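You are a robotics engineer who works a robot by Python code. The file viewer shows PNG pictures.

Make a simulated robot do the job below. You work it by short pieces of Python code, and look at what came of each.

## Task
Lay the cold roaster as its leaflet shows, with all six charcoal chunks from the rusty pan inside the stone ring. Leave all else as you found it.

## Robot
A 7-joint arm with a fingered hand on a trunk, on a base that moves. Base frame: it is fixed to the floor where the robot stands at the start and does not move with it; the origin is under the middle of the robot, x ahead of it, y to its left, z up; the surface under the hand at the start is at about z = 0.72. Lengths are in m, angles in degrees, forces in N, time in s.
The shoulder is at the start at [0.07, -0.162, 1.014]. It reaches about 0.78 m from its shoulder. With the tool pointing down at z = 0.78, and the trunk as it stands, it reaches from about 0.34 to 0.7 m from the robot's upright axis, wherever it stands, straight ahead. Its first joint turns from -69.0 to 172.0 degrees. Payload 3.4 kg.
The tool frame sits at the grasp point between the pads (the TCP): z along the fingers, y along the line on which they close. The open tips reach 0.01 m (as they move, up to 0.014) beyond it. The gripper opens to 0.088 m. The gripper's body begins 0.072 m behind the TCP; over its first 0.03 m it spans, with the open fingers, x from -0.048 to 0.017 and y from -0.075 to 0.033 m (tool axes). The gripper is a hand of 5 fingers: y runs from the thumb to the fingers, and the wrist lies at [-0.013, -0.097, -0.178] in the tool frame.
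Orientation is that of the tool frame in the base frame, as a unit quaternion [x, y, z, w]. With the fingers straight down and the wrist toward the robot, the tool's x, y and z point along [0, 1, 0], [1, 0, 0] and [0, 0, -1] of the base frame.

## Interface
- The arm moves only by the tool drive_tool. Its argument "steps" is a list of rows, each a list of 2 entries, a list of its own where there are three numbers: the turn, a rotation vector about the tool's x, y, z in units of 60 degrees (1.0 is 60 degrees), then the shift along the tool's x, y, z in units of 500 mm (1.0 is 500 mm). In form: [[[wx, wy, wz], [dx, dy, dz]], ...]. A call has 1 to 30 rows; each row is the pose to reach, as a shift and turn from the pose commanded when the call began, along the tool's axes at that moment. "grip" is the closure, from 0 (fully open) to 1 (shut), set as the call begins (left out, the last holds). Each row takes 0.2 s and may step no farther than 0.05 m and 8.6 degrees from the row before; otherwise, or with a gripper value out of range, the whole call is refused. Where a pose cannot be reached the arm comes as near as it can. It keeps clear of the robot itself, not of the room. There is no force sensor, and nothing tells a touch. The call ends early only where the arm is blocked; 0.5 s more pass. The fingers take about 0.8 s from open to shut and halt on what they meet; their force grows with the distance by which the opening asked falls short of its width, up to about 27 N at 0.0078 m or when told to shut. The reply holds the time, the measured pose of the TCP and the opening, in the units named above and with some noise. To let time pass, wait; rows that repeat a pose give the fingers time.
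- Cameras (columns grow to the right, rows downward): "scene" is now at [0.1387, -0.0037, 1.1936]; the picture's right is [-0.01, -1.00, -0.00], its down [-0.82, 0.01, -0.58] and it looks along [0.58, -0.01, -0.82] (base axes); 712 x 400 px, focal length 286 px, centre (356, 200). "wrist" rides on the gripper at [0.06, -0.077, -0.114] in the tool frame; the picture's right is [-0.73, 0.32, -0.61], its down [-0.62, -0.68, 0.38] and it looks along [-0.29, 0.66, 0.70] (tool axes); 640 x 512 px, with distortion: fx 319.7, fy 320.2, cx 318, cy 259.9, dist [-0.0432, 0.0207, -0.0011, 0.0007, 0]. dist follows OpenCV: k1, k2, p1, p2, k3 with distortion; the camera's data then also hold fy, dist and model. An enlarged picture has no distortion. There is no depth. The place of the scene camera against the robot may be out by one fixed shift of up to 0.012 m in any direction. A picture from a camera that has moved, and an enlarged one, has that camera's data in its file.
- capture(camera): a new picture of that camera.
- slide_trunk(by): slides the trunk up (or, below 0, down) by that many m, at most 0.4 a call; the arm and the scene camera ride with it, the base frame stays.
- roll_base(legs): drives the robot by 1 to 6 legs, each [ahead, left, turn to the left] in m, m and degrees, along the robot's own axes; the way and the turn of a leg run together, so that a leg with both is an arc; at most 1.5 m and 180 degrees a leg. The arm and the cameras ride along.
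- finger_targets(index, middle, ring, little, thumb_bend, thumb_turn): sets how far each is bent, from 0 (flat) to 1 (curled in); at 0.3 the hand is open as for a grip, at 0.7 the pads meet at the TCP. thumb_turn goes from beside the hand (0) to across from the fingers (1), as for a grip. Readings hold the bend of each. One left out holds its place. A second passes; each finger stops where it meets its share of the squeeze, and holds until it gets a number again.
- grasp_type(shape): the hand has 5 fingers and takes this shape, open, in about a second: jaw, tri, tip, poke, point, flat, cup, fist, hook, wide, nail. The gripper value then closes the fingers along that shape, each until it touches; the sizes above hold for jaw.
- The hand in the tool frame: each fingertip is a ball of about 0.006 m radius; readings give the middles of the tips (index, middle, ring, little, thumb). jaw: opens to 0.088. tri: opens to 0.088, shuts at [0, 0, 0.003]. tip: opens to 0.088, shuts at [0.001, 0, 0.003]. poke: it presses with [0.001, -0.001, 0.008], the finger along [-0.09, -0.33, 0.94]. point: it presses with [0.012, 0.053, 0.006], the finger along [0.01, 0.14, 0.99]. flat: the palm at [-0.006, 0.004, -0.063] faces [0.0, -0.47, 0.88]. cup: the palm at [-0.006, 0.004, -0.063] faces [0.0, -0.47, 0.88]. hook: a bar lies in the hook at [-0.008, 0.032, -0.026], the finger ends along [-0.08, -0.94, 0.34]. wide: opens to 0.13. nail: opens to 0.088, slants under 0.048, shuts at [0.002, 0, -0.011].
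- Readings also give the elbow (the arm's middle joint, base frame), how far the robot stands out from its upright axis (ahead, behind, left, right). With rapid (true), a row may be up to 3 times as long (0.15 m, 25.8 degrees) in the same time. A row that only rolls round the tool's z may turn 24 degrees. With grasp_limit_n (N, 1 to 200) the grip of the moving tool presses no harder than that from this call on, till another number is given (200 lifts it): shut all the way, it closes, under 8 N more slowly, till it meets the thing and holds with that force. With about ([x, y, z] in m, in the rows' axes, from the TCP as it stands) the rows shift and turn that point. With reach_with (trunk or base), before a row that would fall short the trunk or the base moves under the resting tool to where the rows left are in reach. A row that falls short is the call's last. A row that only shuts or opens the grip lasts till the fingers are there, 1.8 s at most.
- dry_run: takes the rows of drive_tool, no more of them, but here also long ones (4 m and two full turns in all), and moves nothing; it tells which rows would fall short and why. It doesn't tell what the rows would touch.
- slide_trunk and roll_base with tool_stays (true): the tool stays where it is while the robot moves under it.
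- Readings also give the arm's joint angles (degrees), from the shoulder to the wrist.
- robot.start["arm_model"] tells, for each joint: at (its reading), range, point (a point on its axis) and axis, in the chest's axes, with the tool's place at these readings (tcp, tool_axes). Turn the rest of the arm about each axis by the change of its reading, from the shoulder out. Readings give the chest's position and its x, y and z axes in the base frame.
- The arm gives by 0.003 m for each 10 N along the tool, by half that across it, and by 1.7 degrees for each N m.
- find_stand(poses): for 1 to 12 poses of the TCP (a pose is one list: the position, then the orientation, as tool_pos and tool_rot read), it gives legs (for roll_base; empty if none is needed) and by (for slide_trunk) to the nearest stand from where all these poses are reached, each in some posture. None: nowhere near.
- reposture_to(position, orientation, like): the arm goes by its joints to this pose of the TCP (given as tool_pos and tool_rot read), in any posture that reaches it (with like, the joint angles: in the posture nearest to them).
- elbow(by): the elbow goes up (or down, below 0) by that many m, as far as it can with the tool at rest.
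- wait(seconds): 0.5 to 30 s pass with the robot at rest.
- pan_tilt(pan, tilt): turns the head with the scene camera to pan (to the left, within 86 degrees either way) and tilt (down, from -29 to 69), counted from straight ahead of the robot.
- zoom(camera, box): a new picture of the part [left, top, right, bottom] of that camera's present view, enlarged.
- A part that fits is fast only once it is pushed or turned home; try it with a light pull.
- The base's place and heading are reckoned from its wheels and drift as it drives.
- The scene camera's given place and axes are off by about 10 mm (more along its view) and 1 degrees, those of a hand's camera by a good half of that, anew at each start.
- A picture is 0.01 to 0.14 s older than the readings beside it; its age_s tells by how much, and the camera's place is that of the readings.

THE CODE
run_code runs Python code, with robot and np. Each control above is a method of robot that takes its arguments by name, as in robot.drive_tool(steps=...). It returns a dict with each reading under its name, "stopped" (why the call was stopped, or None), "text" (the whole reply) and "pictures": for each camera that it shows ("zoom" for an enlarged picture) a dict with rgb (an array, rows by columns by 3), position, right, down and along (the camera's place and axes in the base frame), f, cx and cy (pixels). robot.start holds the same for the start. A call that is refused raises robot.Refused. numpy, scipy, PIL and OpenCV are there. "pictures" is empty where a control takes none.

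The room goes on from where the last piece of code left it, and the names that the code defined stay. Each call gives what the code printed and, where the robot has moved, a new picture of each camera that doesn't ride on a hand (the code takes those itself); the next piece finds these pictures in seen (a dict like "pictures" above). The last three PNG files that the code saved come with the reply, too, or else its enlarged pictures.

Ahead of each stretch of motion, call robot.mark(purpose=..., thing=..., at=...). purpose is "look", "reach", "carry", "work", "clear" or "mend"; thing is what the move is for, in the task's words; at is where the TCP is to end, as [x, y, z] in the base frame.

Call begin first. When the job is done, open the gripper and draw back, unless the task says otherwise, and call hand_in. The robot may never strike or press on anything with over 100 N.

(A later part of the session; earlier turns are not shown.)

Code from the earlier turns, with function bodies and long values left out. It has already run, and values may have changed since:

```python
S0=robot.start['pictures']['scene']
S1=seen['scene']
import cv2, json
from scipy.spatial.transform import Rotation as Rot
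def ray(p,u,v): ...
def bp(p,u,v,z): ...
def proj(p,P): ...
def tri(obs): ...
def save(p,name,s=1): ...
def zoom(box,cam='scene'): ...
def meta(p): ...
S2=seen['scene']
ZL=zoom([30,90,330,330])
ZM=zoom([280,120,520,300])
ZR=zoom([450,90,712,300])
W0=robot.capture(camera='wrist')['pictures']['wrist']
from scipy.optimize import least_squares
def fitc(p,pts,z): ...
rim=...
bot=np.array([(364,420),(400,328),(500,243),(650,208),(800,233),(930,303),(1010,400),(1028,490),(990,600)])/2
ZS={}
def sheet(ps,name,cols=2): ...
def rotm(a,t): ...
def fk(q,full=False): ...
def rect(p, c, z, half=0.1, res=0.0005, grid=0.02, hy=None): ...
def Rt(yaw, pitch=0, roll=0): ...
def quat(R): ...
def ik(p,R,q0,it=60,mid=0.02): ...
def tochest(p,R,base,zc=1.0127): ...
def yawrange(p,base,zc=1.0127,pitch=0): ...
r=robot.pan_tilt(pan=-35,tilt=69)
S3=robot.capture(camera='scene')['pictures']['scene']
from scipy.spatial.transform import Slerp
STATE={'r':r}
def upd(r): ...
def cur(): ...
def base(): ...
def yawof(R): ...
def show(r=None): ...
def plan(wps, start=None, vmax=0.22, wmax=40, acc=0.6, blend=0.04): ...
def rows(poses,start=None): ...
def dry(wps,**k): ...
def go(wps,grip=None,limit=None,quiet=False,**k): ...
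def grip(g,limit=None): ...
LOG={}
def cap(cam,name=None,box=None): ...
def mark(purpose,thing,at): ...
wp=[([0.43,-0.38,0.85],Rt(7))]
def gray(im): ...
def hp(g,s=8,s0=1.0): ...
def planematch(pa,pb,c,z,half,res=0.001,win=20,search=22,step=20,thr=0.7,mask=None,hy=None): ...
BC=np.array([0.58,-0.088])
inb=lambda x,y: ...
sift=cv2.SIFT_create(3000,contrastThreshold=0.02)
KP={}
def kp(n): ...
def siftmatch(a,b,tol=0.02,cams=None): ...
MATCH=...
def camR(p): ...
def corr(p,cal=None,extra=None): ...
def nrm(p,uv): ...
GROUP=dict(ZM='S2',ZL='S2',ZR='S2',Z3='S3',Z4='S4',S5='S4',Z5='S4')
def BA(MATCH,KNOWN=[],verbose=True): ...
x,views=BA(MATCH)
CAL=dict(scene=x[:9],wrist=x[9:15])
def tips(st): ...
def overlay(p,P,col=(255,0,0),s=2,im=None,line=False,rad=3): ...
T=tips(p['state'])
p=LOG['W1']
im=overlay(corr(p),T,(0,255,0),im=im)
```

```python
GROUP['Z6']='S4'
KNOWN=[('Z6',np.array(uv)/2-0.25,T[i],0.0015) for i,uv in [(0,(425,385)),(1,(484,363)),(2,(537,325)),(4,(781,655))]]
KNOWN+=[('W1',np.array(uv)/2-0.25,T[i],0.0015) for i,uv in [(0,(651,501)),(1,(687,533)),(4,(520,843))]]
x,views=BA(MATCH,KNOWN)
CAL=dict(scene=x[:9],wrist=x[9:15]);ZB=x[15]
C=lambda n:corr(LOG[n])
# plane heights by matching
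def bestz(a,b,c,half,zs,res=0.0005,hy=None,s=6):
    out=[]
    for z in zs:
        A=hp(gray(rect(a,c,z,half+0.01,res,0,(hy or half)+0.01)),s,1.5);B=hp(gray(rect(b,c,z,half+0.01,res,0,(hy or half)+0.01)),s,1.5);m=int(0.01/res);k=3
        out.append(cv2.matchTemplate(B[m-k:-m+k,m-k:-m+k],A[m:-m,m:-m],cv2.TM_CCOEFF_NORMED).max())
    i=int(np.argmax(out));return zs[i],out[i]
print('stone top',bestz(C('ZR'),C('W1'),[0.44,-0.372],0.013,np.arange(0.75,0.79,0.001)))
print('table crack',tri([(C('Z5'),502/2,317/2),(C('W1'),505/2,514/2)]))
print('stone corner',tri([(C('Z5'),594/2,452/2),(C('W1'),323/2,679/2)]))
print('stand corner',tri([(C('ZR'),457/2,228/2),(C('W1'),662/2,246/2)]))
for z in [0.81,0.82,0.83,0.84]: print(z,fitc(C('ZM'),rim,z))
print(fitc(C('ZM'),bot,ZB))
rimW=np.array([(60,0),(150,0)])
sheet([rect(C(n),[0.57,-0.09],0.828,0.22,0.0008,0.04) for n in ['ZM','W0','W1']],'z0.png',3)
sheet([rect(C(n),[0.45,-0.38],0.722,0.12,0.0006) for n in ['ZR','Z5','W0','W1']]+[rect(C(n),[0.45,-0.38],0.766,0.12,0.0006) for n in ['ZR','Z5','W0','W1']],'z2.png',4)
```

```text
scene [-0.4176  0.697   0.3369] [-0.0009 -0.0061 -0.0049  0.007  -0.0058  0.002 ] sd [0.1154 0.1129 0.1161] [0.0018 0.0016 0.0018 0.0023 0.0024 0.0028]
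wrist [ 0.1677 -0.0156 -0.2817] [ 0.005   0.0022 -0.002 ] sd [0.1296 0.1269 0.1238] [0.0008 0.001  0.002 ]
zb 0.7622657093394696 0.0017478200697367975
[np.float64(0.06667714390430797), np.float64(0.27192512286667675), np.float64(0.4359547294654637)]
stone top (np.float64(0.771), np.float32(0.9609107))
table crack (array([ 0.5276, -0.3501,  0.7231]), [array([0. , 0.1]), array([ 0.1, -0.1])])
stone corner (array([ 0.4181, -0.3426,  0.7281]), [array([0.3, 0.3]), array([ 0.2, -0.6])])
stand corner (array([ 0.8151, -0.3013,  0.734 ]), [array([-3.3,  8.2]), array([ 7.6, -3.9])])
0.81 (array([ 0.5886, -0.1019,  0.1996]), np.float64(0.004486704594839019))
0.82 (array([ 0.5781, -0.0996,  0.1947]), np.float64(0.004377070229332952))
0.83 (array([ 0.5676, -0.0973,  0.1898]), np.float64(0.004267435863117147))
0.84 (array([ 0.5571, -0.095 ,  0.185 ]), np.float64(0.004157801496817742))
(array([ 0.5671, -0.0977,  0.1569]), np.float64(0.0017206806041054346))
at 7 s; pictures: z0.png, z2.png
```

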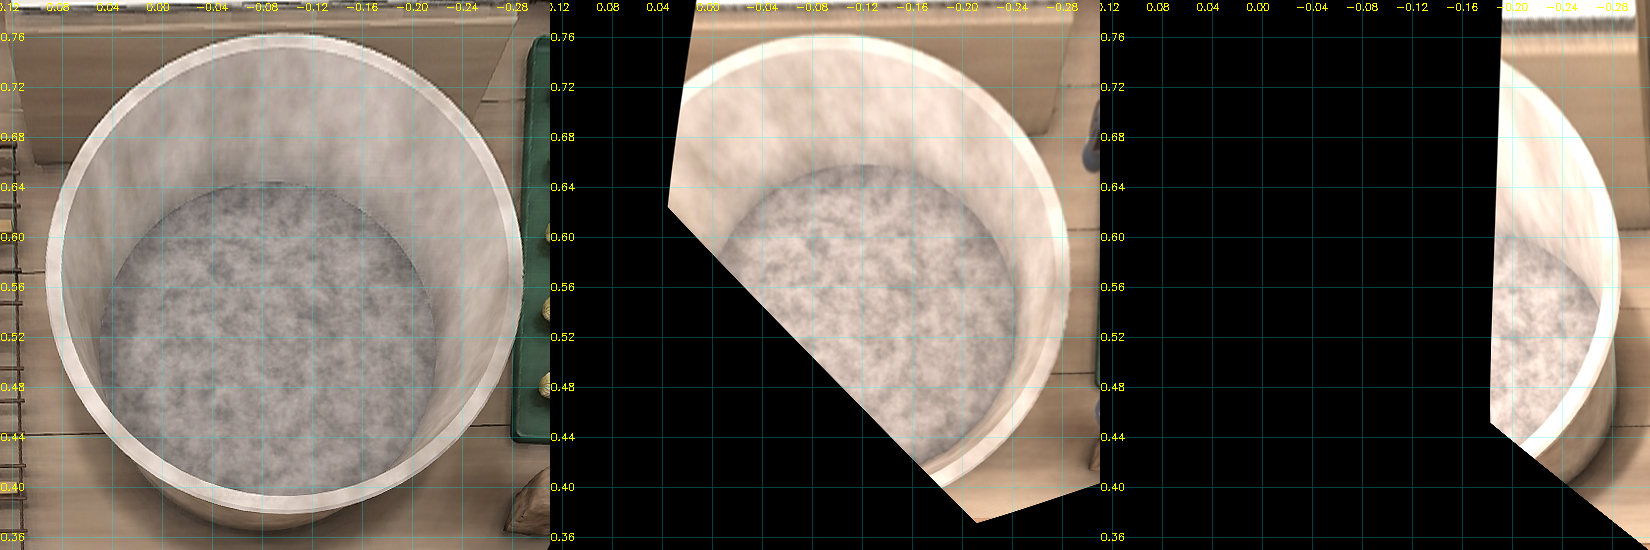

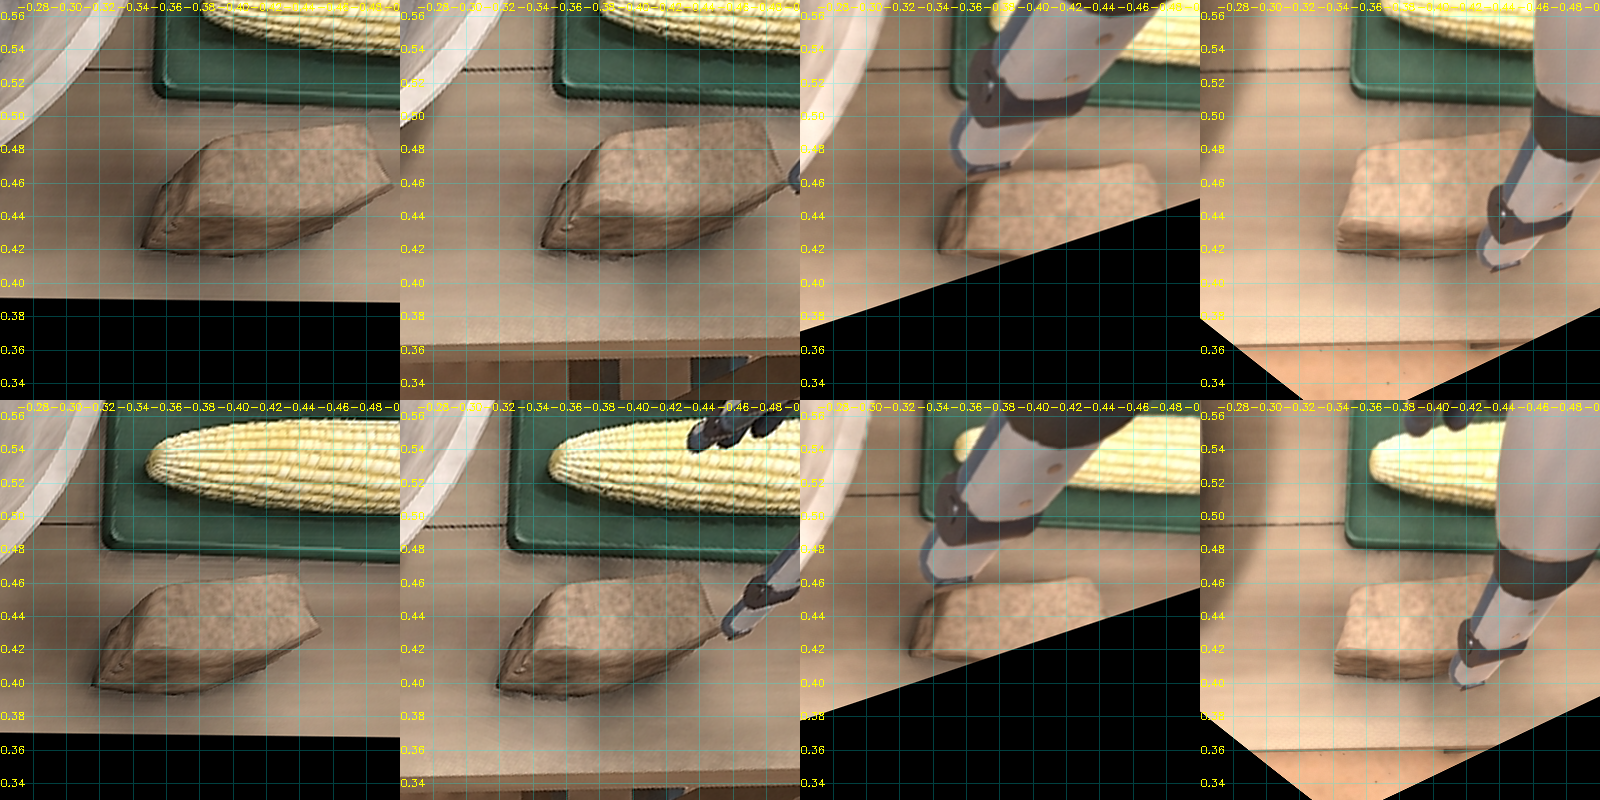

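```python
ZT=0.723;SH=0.047
POLY=np.array([(-0.0225,-0.039),(-0.0225,0.039),(0.013,0.053),(0.0205,0.026),(0.0225,0),(0.0205,-0.026),(0.013,-0.053)])
def stonepts(c,a,z):
    a=np.radians(a);M=np.array([[np.cos(a),-np.sin(a)],[np.sin(a),np.cos(a)]])
    return np.c_[POLY@M.T+np.array(c[:2]),np.full(len(POLY),z)]
def drawstone(p,stones,s=2,im=None):
    for c,a,z in stones:
        im=overlay(p,stonepts(c,a,z+SH),(0,255,0),s,im,True);im=overlay(p,stonepts(c,a,z),(255,0,0),s,im,True)
    return im
def view(p,X,half=0.09,n=500):
    # virtual pinhole view centred on X
    o=np.array(p['position']);d=np.array(X)-o;D=np.linalg.norm(d);d/=D
    r=np.cross(d,[0,0,1.]);r/=np.linalg.norm(r);dn=np.cross(d,r);f=n/2*D/half
    u,v=np.meshgrid(np.arange(n)-n/2,np.arange(n)-n/2)
    P=o+d+(u.ravel()/f)[:,None]*r+(v.ravel()/f)[:,None]*dn
    uv=proj(p,P).astype(np.float32)
    im=cv2.remap(p['rgb'],uv[:,0].reshape(n,n),uv[:,1].reshape(n,n),cv2.INTER_CUBIC)
    return dict(rgb=im,position=o,right=r,down=dn,along=d,f=f,cx=n/2,cy=n/2)
def checkstone(names,c,a,z=None,fn='z0.png',half=0.085):
    z=ZT if z is None else z
    sheet([drawstone(view(C(n),[c[0],c[1],z+0.025],half),[(c,a,z)],1) for n in names],fn,min(3,len(names)))
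checkstone(['Z5','W0','W1'],[0.438,-0.393],186)
```

```text
at 7 s; pictures: z0.png
```

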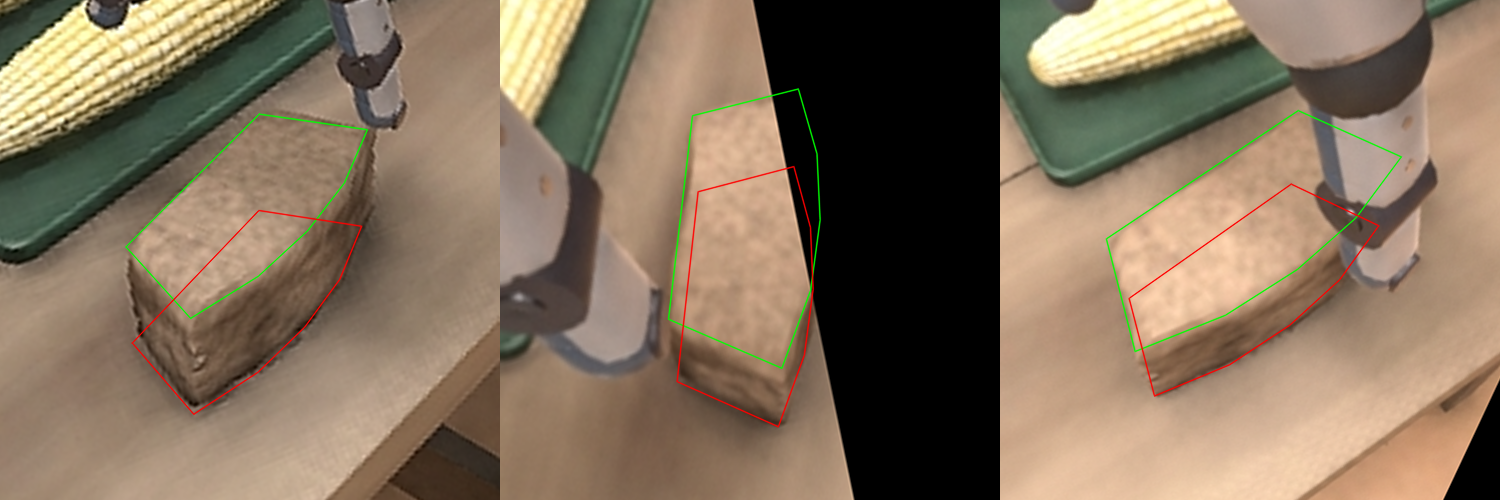

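```python
def tcp_for(c,yaw,z,xoff=-0.005,pitch=0):
    R=Rt(yaw,pitch);return np.array([c[0],c[1],z])-R[:,0]*xoff,R
p,R=tcp_for([0.438,-0.3935],6,0.755)
mark('reach','stone',p)
go([(p+[0,0,0.04],R,0.15,0.02),(p,R,0.08)])
grip(1.0)
cap('wrist','W2');cap('scene','Z7',[410,130,530,230])
checkstone(['Z7','W2'],[0.438,-0.3935],186)
```

```text
t 9.0 pos [0.4388, -0.3898, 0.7546] yaw 6.2 z [ 0.006  0.    -1.   ] w 0.0799 q [85.1, 89.7, -101.9, 109.0, 70.5, -38.6, 22.1] elb [0.0989, -0.4708, 1.0104] base [0.0018, -0.0013, -0.2] stop None
t 11.0 pos [0.4391, -0.3896, 0.7546] yaw 6.2 z [ 0.006  0.    -1.   ] w 0.0464 q [85.1, 89.6, -101.9, 108.9, 70.5, -38.6, 22.1] elb [0.0989, -0.4708, 1.0104] base [0.0018, -0.0013, -0.2] stop None
[[0.0053, 0.0276, 0.0042], [-0.0091, 0.028, 0.0036], [-0.0232, 0.0278, -0.0004], [-0.0361, 0.0281, -0.0103], [-0.0002, -0.0328, 0.0031]] [0.5, 0.5, 0.51, 0.52, 0.47, 1.0]
at 11 s; pictures: scene, z0.png
```

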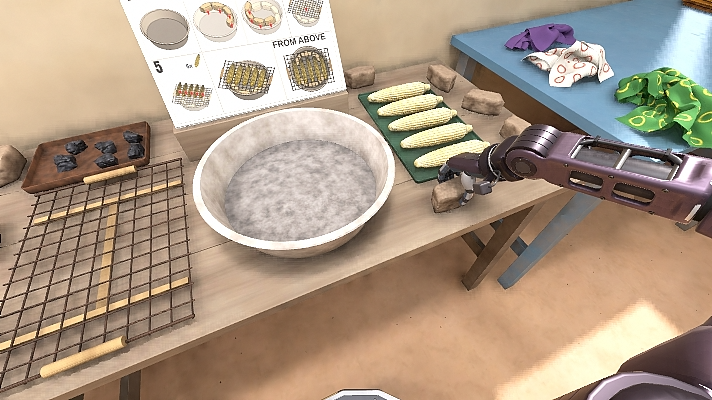

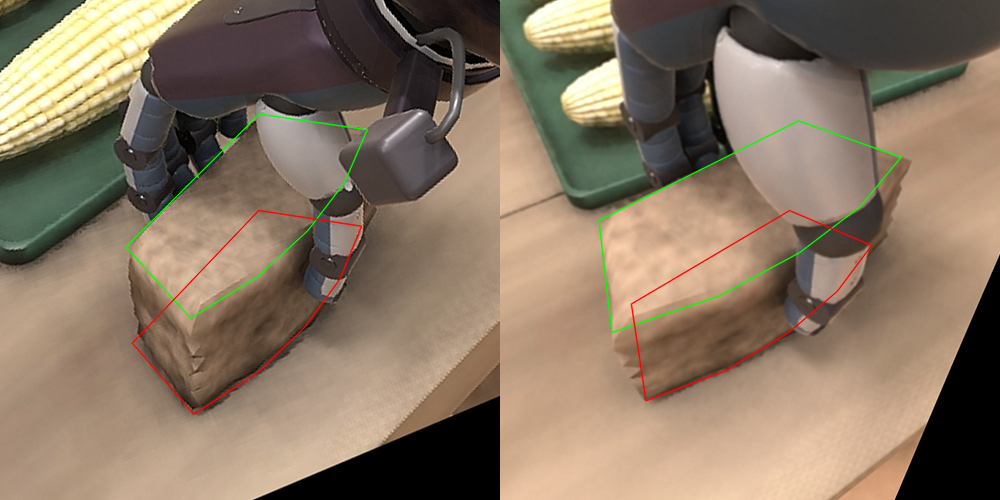

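```python
BC=np.array([0.567,-0.0975]);ZRIM=0.83
def ringpos(a,r=0.127): return BC+r*np.array([np.cos(np.radians(a)),np.sin(np.radians(a))])
p0,R0=cur()
c=ringpos(-90,0.120);p,R=tcp_for(c,90,0.845)
wp=[(p0+[0,0,0.05],R0,0.12,0.03),(p0+[0.01,0.01,0.125],Rt(20),None,0.05),(p+[0,0,0.04],Rt(88),None,0.03),(p,R,0.1)]
dry(wp)
mark('carry','stone',p)
go(wp)
print(STATE['r']['fingertips'])
save(cap('wrist','W3'),'z1.png',1.5);save(cap('scene','Z8',[270,90,450,220]),'z0.png',2)
```

```text
16 every row is in reach
fingertips at the last pose, as now bent (base frame): [[0.559, -0.19, 0.839], [0.573, -0.19, 0.839], [0.587, -0.19, 0.843], [0.6, -0.19, 0.853], [0.563, -0.25, 0.84]]
t 15.4 pos [0.5623, -0.217, 0.8445] yaw 89.4 z [-0.    -0.004 -1.   ] w 0.0339 q [95.9, 43.1, -100.7, 58.9, 133.2, -78.0, -79.4] elb [0.3137, -0.3523, 1.0346] base [0.0018, -0.0013, -0.2] stop None
[[0.006, 0.0263, 0.0027], [-0.0094, 0.0258, 0.0038], [-0.0233, 0.0256, 0.0006], [-0.0348, 0.0222, -0.01], [0.0011, -0.0291, 0.0024]]
at 15 s; pictures: scene, z1.png, z0.png
```

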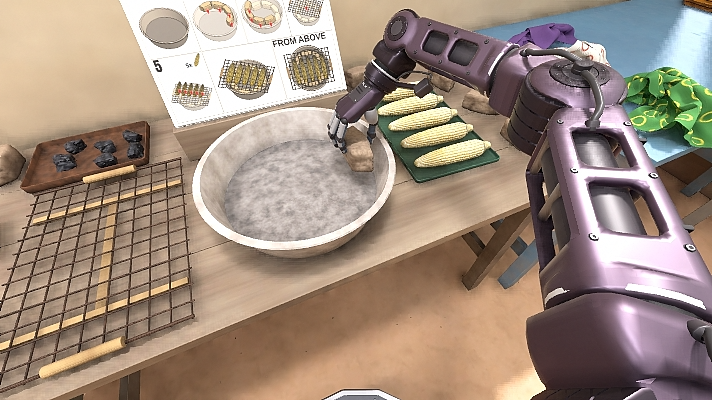

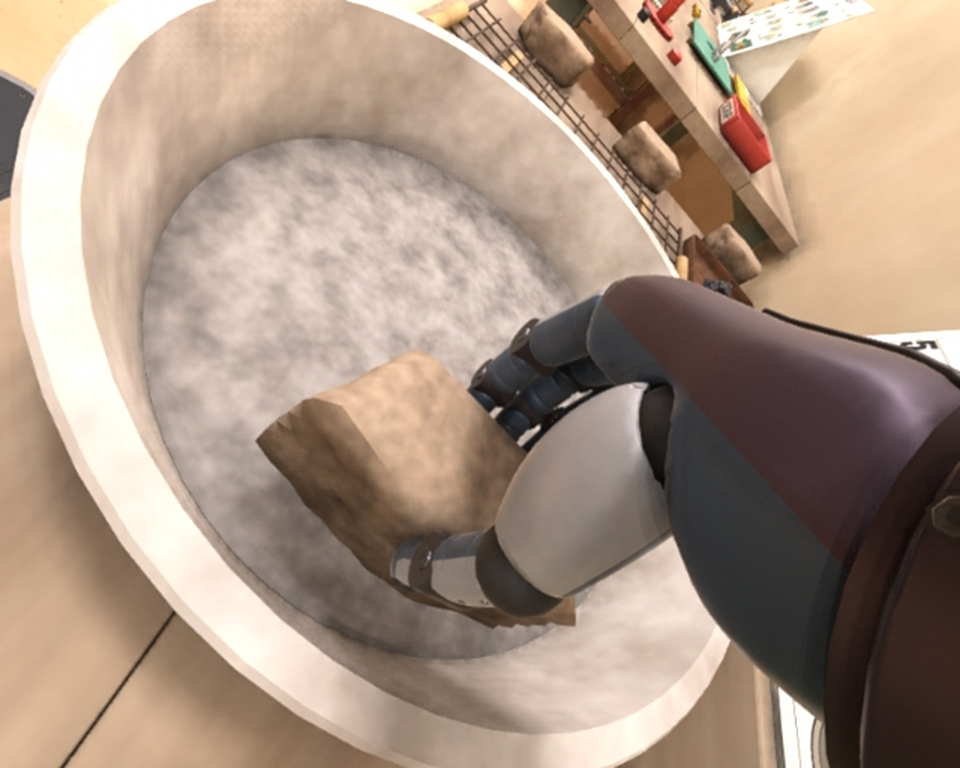

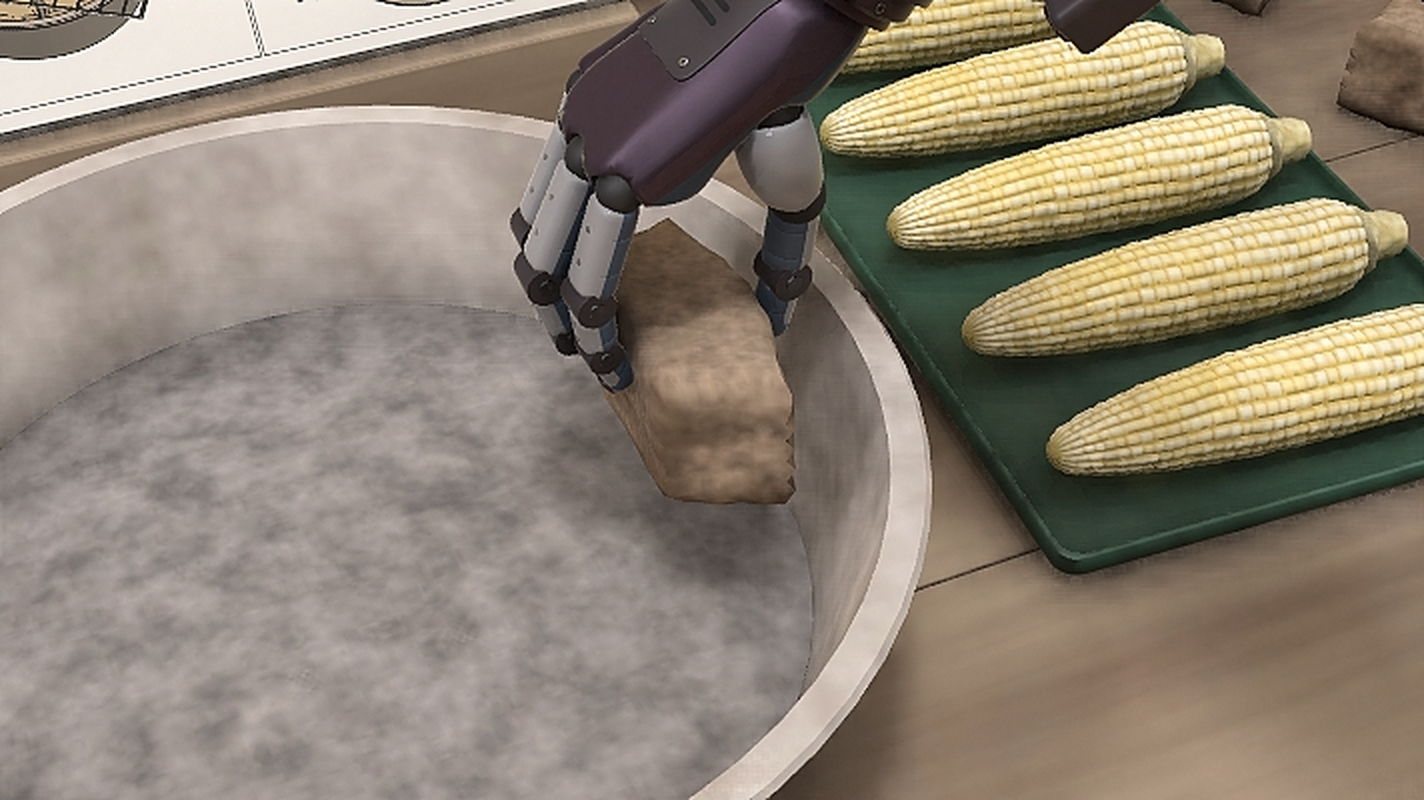

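```python
print(tri([(C('Z8'),790/2,502/2),(C('W3'),257/1.5,440/1.5)]))
print(tri([(C('Z8'),668/2,218/2),(C('W3'),575/1.5,598/1.5)]))
print(tri([(C('Z8'),668/2,218/2),(C('W3'),575/1.5,625/1.5)]))
pp,RR=cur();cc=pp+RR@[-0.005,-0.0025,0]
checkstone(['Z8','W3'],cc,-90.6,pp[2]-0.032)
sheet([view(C('W2'),[0.438,-0.3935,0.748],0.085)['rgb'],cv2.resize(LOG['W2']['rgb'],(625,500)),cv2.resize(LOG['W3']['rgb'],(625,500))],'z1.png',3)
```

```text
(array([ 0.5101, -0.2321,  0.8092]), [array([-1. , -0.5]), array([-1.6,  0.3])])
(array([ 0.6143, -0.2327,  0.8495]), [array([-0.5, -1.1]), array([-1.7, -0.1])])
(array([ 0.6238, -0.2366,  0.8421]), [array([-0.5, -1.1]), array([-1.7, -0.1])])
at 15 s; pictures: z0.png, z1.png
```

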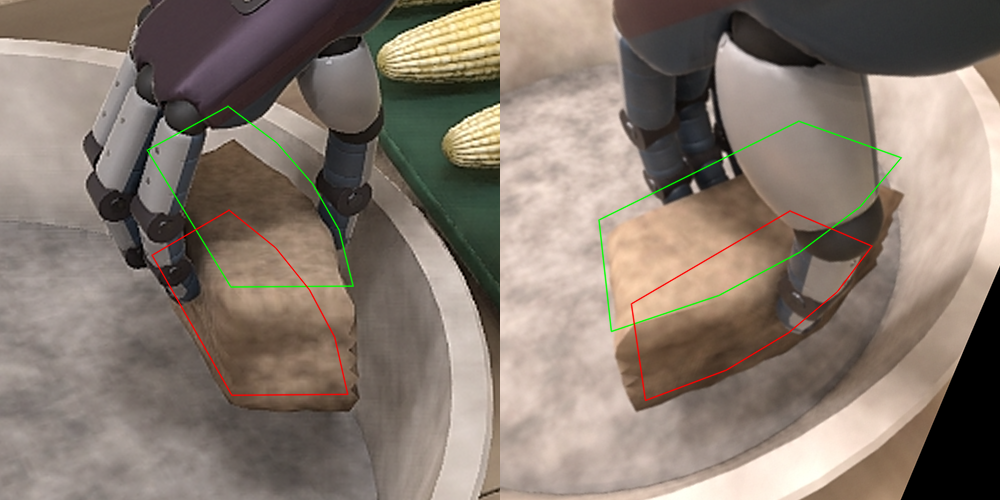

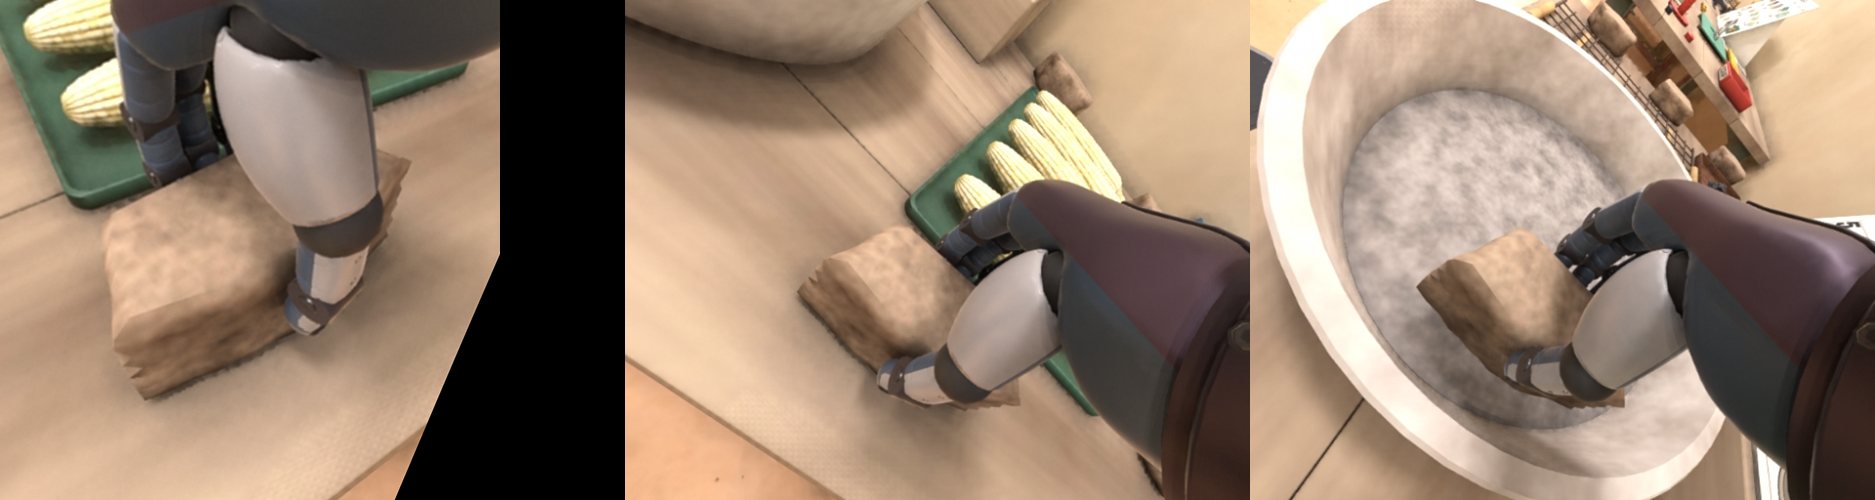

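```python
p=np.array([0.5623,-0.2222,0.8005]);R=Rt(90)
mark('carry','stone',p)
go([(p+[0,0.001,0.018],R,0.08,0.01),(p,R,0.04)])
print(STATE['r']['fingertips'])
cap('wrist','W4');cap('scene','Z9',[270,90,450,220])
checkstone(['Z9','W4'],ringpos(-90),-90,0.762)
```

```text
t 16.8 pos [0.5631, -0.2227, 0.8041] yaw 90.1 z [ 0.002 -0.004 -1.   ] w 0.0339 q [90.5, 42.8, -99.4, 56.7, 132.2, -76.0, -83.7] elb [0.3175, -0.3516, 1.0123] base [0.0018, -0.0013, -0.2] stop None
[[0.006, 0.0263, 0.0027], [-0.0094, 0.0258, 0.0038], [-0.0233, 0.0256, 0.0006], [-0.0348, 0.0222, -0.01], [0.0011, -0.0291, 0.0024]]
at 17 s; pictures: scene, z0.png
```

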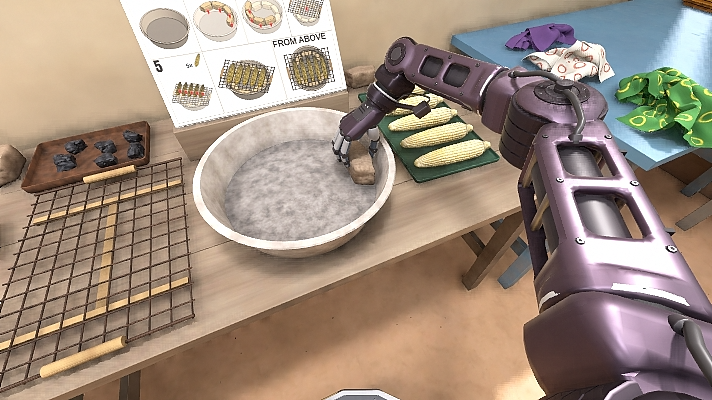

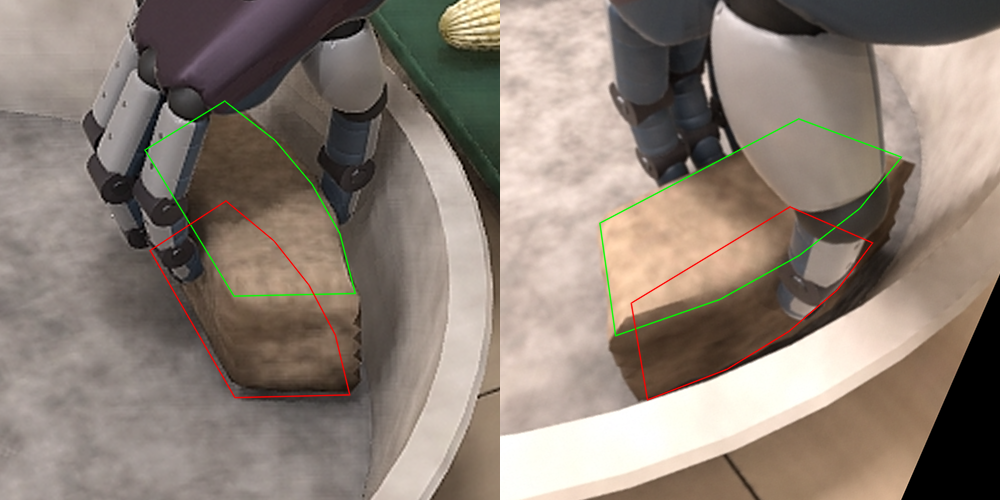

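```python
p0,R0=cur()
mark('clear','stone',[0.56,-0.22,0.93])
grip(0.33)
p0,R0=cur()
go([(p0+[0,0.002,0.04],R0,0.1,0.02),([0.56,-0.23,0.93],Rt(70))])
cap('wrist','W5');cap('scene','Z10',[190,90,410,265])
checkstone(['Z10','W5'],ringpos(-90),-90,0.762)
for n,b in dict(R2=[480,100,560,165],R3=[445,70,525,130],R4=[400,45,480,105],R5=[320,50,400,105]).items(): cap('scene','A'+n,b)
sheet([LOG['A'+n] for n in ['R2','R3','R4','R5']],'z1.png')
```

```text
t 18.1 pos [0.5638, -0.2226, 0.8012] yaw 90.0 z [-0.002 -0.002 -1.   ] w 0.0602 q [90.3, 42.5, -99.4, 56.3, 132.2, -76.1, -83.7] elb [0.3178, -0.3515, 1.012] base [0.0018, -0.0013, -0.2] stop None
[[0.0051, 0.0353, 0.0038], [-0.009, 0.0361, 0.0037], [-0.0231, 0.0359, 0.0006], [-0.0355, 0.037, -0.0108], [-0.0001, -0.0363, 0.0029]] [0.43, 0.43, 0.43, 0.44, 0.43, 0.99]
t 20.3 pos [0.5604, -0.2281, 0.9276] yaw 70.3 z [ 0.     0.002 -1.   ] w 0.0597 q [108.2, 49.1, -103.0, 68.4, 130.5, -72.7, -55.2] elb [0.2858, -0.3768, 1.0777] base [0.0018, -0.0013, -0.2] stop None
at 20 s; pictures: scene, z0.png, z1.png
```

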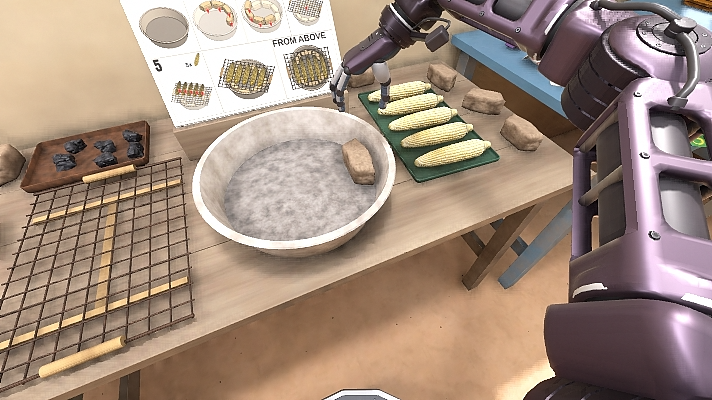

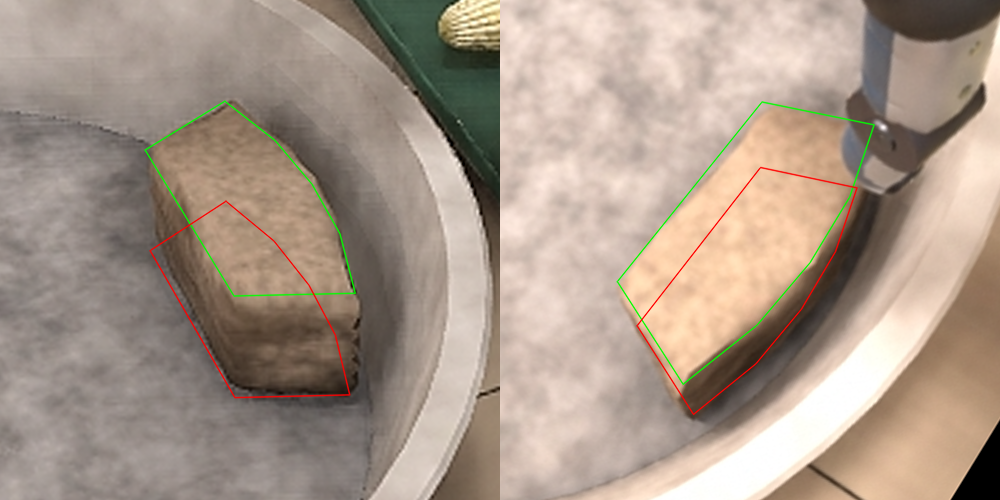

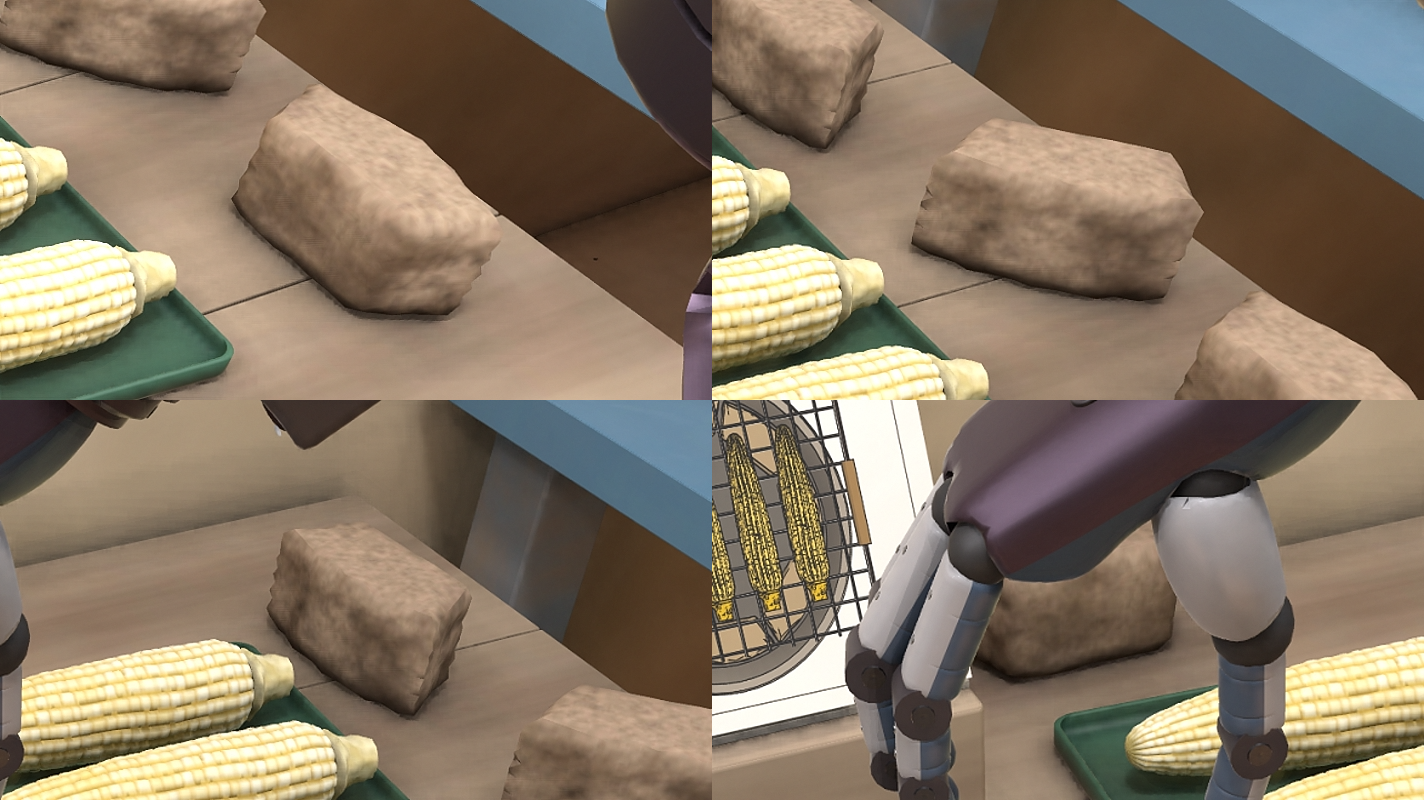

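```python
inb2=lambda x,y:np.hypot(x-BC[0],y-BC[1])<0.135 and y>-0.16
def addbed(a,b,mask,thr=0.75):
    m=planematch(C(a),C(b),BC,ZB,0.2,mask=mask,win=14,search=8,thr=thr,step=22)
    d=np.array([q-p for p,q,_ in m]);print(a,b,len(m),np.median(d,0) if len(m) else None,d.std(0) if len(m) else None)
    return [(a,proj(C(a),p)[0],b,proj(C(b),q)[0],'bed') for p,q,_ in m]
for b in ['W3','W4','W5']: MATCH+=addbed('Z4',b,inb2)
x,views=BA(MATCH,KNOWN);CAL=dict(scene=x[:9],wrist=x[9:15]);ZB=x[15]
print(fitc(C('ZM'),bot,ZB),[fitc(C('ZM'),rim,z) for z in (0.826,0.83)])
G=dict(R2=([0.545,-0.678],-88),R3=([0.705,-0.68],135),R4=([0.875,-0.655],100),R5=([0.985,-0.41],0))
LOG['BR5']=dict(ZS['R5'],cam='scene')
sheet([drawstone(view(C(n),[*G[k][0],0.748],0.085),[(*G[k],ZT)],1) for n,k in [('AR2','R2'),('AR3','R3'),('AR4','R4'),('BR5','R5')]],'z0.png',4)
for pos,yw in [([0.9,-0.1,0.3],0),([0.75,-0.1,0.3],0),([0.9,-0.1,0.5],0),([1.0,-0.1,0.6],0),([1.1,-0.1,1.2],0),([1.2,-0.1,1.2],0)]:
    print(pos,robot.find_stand(poses=[pos+quat(Rt(yw))])['text'].replace('\n',' '))
```

```text
Z4 W3 38 [ 0.0024 -0.0031  0.    ] [0.0003 0.0002 0.    ]
Z4 W4 41 [ 0.0017 -0.0024  0.    ] [0.0002 0.0001 0.    ]
Z4 W5 76 [ 0.0013 -0.0014  0.    ] [0.0002 0.0002 0.    ]
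scene [-0.4653  0.7453  0.3774] [-0.0009 -0.0062 -0.0045  0.0077 -0.0051  0.0024] sd [0.0924 0.1072 0.1041] [0.0017 0.0016 0.0017 0.002  0.002  0.0024]
wrist [ 0.1122  0.0023 -0.2726] [ 0.0051  0.0016 -0.0005] sd [0.1113 0.0991 0.1097] [0.0007 0.0007 0.0009]
zb 0.7604180651068461 0.0010808228972785203
[np.float64(0.06441026574330322), np.float64(0.2684020455635978), np.float64(0.40632376926723335)]
(array([ 0.5692, -0.0977,  0.1574]), np.float64(0.0016878628416781283)) [(array([ 0.5723, -0.0979,  0.1916]), np.float64(0.0042829293726461826)), (array([ 0.5681, -0.097 ,  0.1897]), np.float64(0.004239383835504734))]
[0.9, -0.1, 0.3] legs: [[0.225, 0.0, 0.0], [0.0, 0.0, 30.0]] by: -0.5
[0.75, -0.1, 0.3] legs: [[0.15, 0.0, 0.0]] by: -0.4
[0.9, -0.1, 0.5] legs: [[0.375, 0.075, 0.0]] by: 0.0
[1.0, -0.1, 0.6] legs: [[0.375, 0.075, 0.0]] by: 0.0
[1.1, -0.1, 1.2] legs: None by: None
[1.2, -0.1, 1.2] legs: None by: None
at 20 s; pictures: scene, z0.png
```

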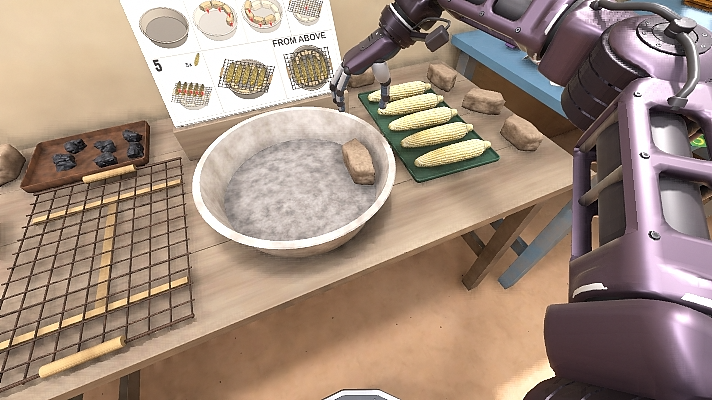

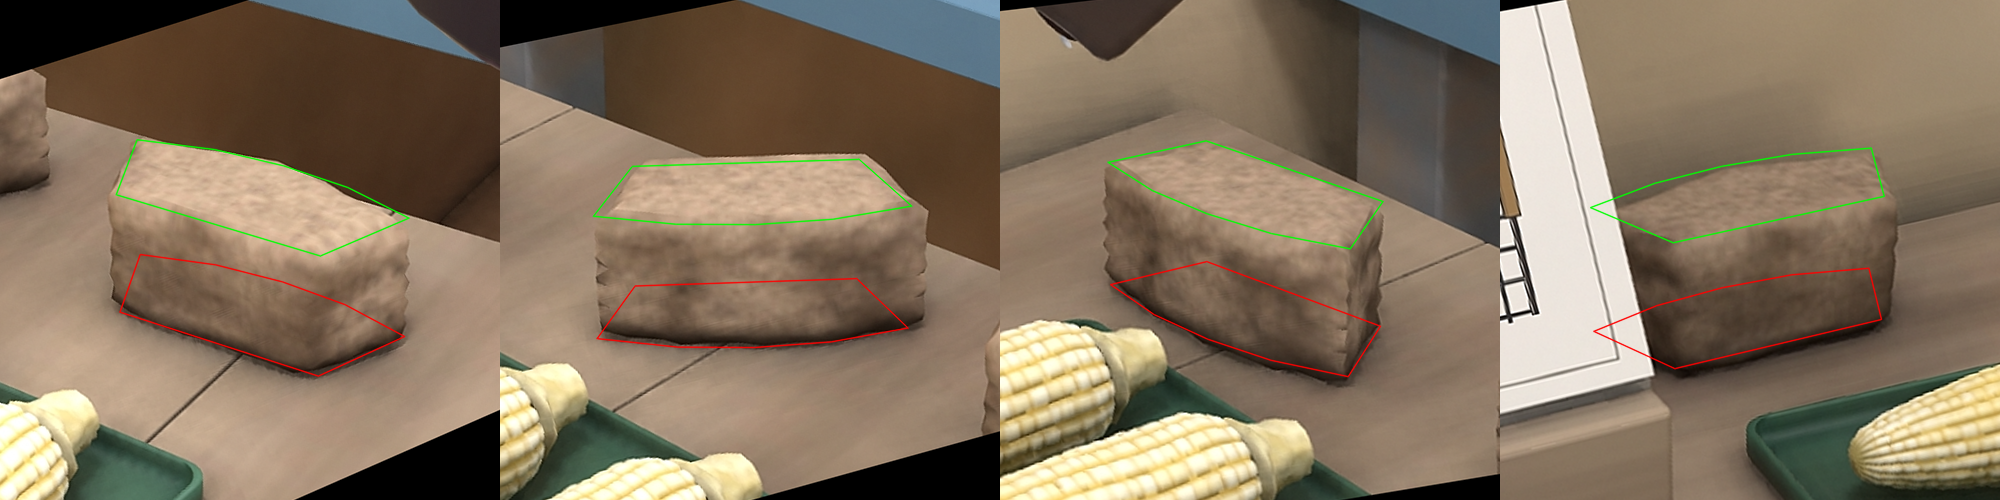

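```python
BC=np.array([0.569,-0.0975]);ZB=0.761
cap('scene','S10')
print('leaflet BR',tri([(C('ZR'),474/2,157/2),(C('W1'),750/2,148/2),(C('W0'),520/1.5,268/1.5)]))
print('leaflet TR',tri([(C('S1'),458.5,105),(C('W0'),775/1.5,3/1.5)]))
print('stand top front R',tri([(C('ZR'),474/2,166/2),(C('W0'),510/1.5,278/1.5)]))
print('stand bottom',bp(C('ZR'),457/2,228/2,ZT),bp(C('W1'),662/2,246/2,ZT),bp(C('ZL'),1008/2,243/2,ZT))
print('back edge',[bp(C('AR4'),u,v,ZT) for u,v in [(20,165),(340,98),(540,232)]],[bp(C('ZL'),u/2,v/2,ZT) for u,v in [(640,115),(990,108)]])
print('side table', [bp(C('S10'),u,v,z) for u,v in [(452,37),(560,122)] for z in (0.72,0.8)])
im=rect(C('S10'),[0.7,-0.3],ZT,0.5,0.001,0.1,0.6);save(im,'z0.png')
p=cap('scene','Z11',[330,20,590,170]);save(p,'z1.png',2)
```

```text
leaflet BR (array([ 0.8094, -0.295 ,  0.8159]), [array([-0. , -2.5]), array([-0.8, -0.1]), array([-0.7,  1.9])])
leaflet TR (array([ 0.9594, -0.2934,  1.0756]), [array([-0.2,  0.2]), array([ 0.5, -0. ])])
stand top front R (array([ 0.7933, -0.2911,  0.8143]), [array([0. , 0.5]), array([ 0.3, -0.4])])
stand bottom [ 0.8509 -0.3184  0.723 ] [ 0.8096 -0.2981  0.723 ] [0.7942 0.1322 0.723 ]
back edge [array([ 1.0254, -0.542 ,  0.723 ]), array([ 1.0271, -0.743 ,  0.723 ]), array([ 0.8617, -0.755 ,  0.723 ])] [array([1.0003, 0.5168, 0.723 ]), array([1.0101, 0.1752, 0.723 ])]
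side table [array([ 1.1872, -0.9193,  0.72  ]), array([ 1.0179, -0.7764,  0.8   ]), array([ 0.5647, -0.8577,  0.72  ]), array([ 0.4969, -0.7249,  0.8   ])]
at 20 s; pictures: z0.png, z1.png
```

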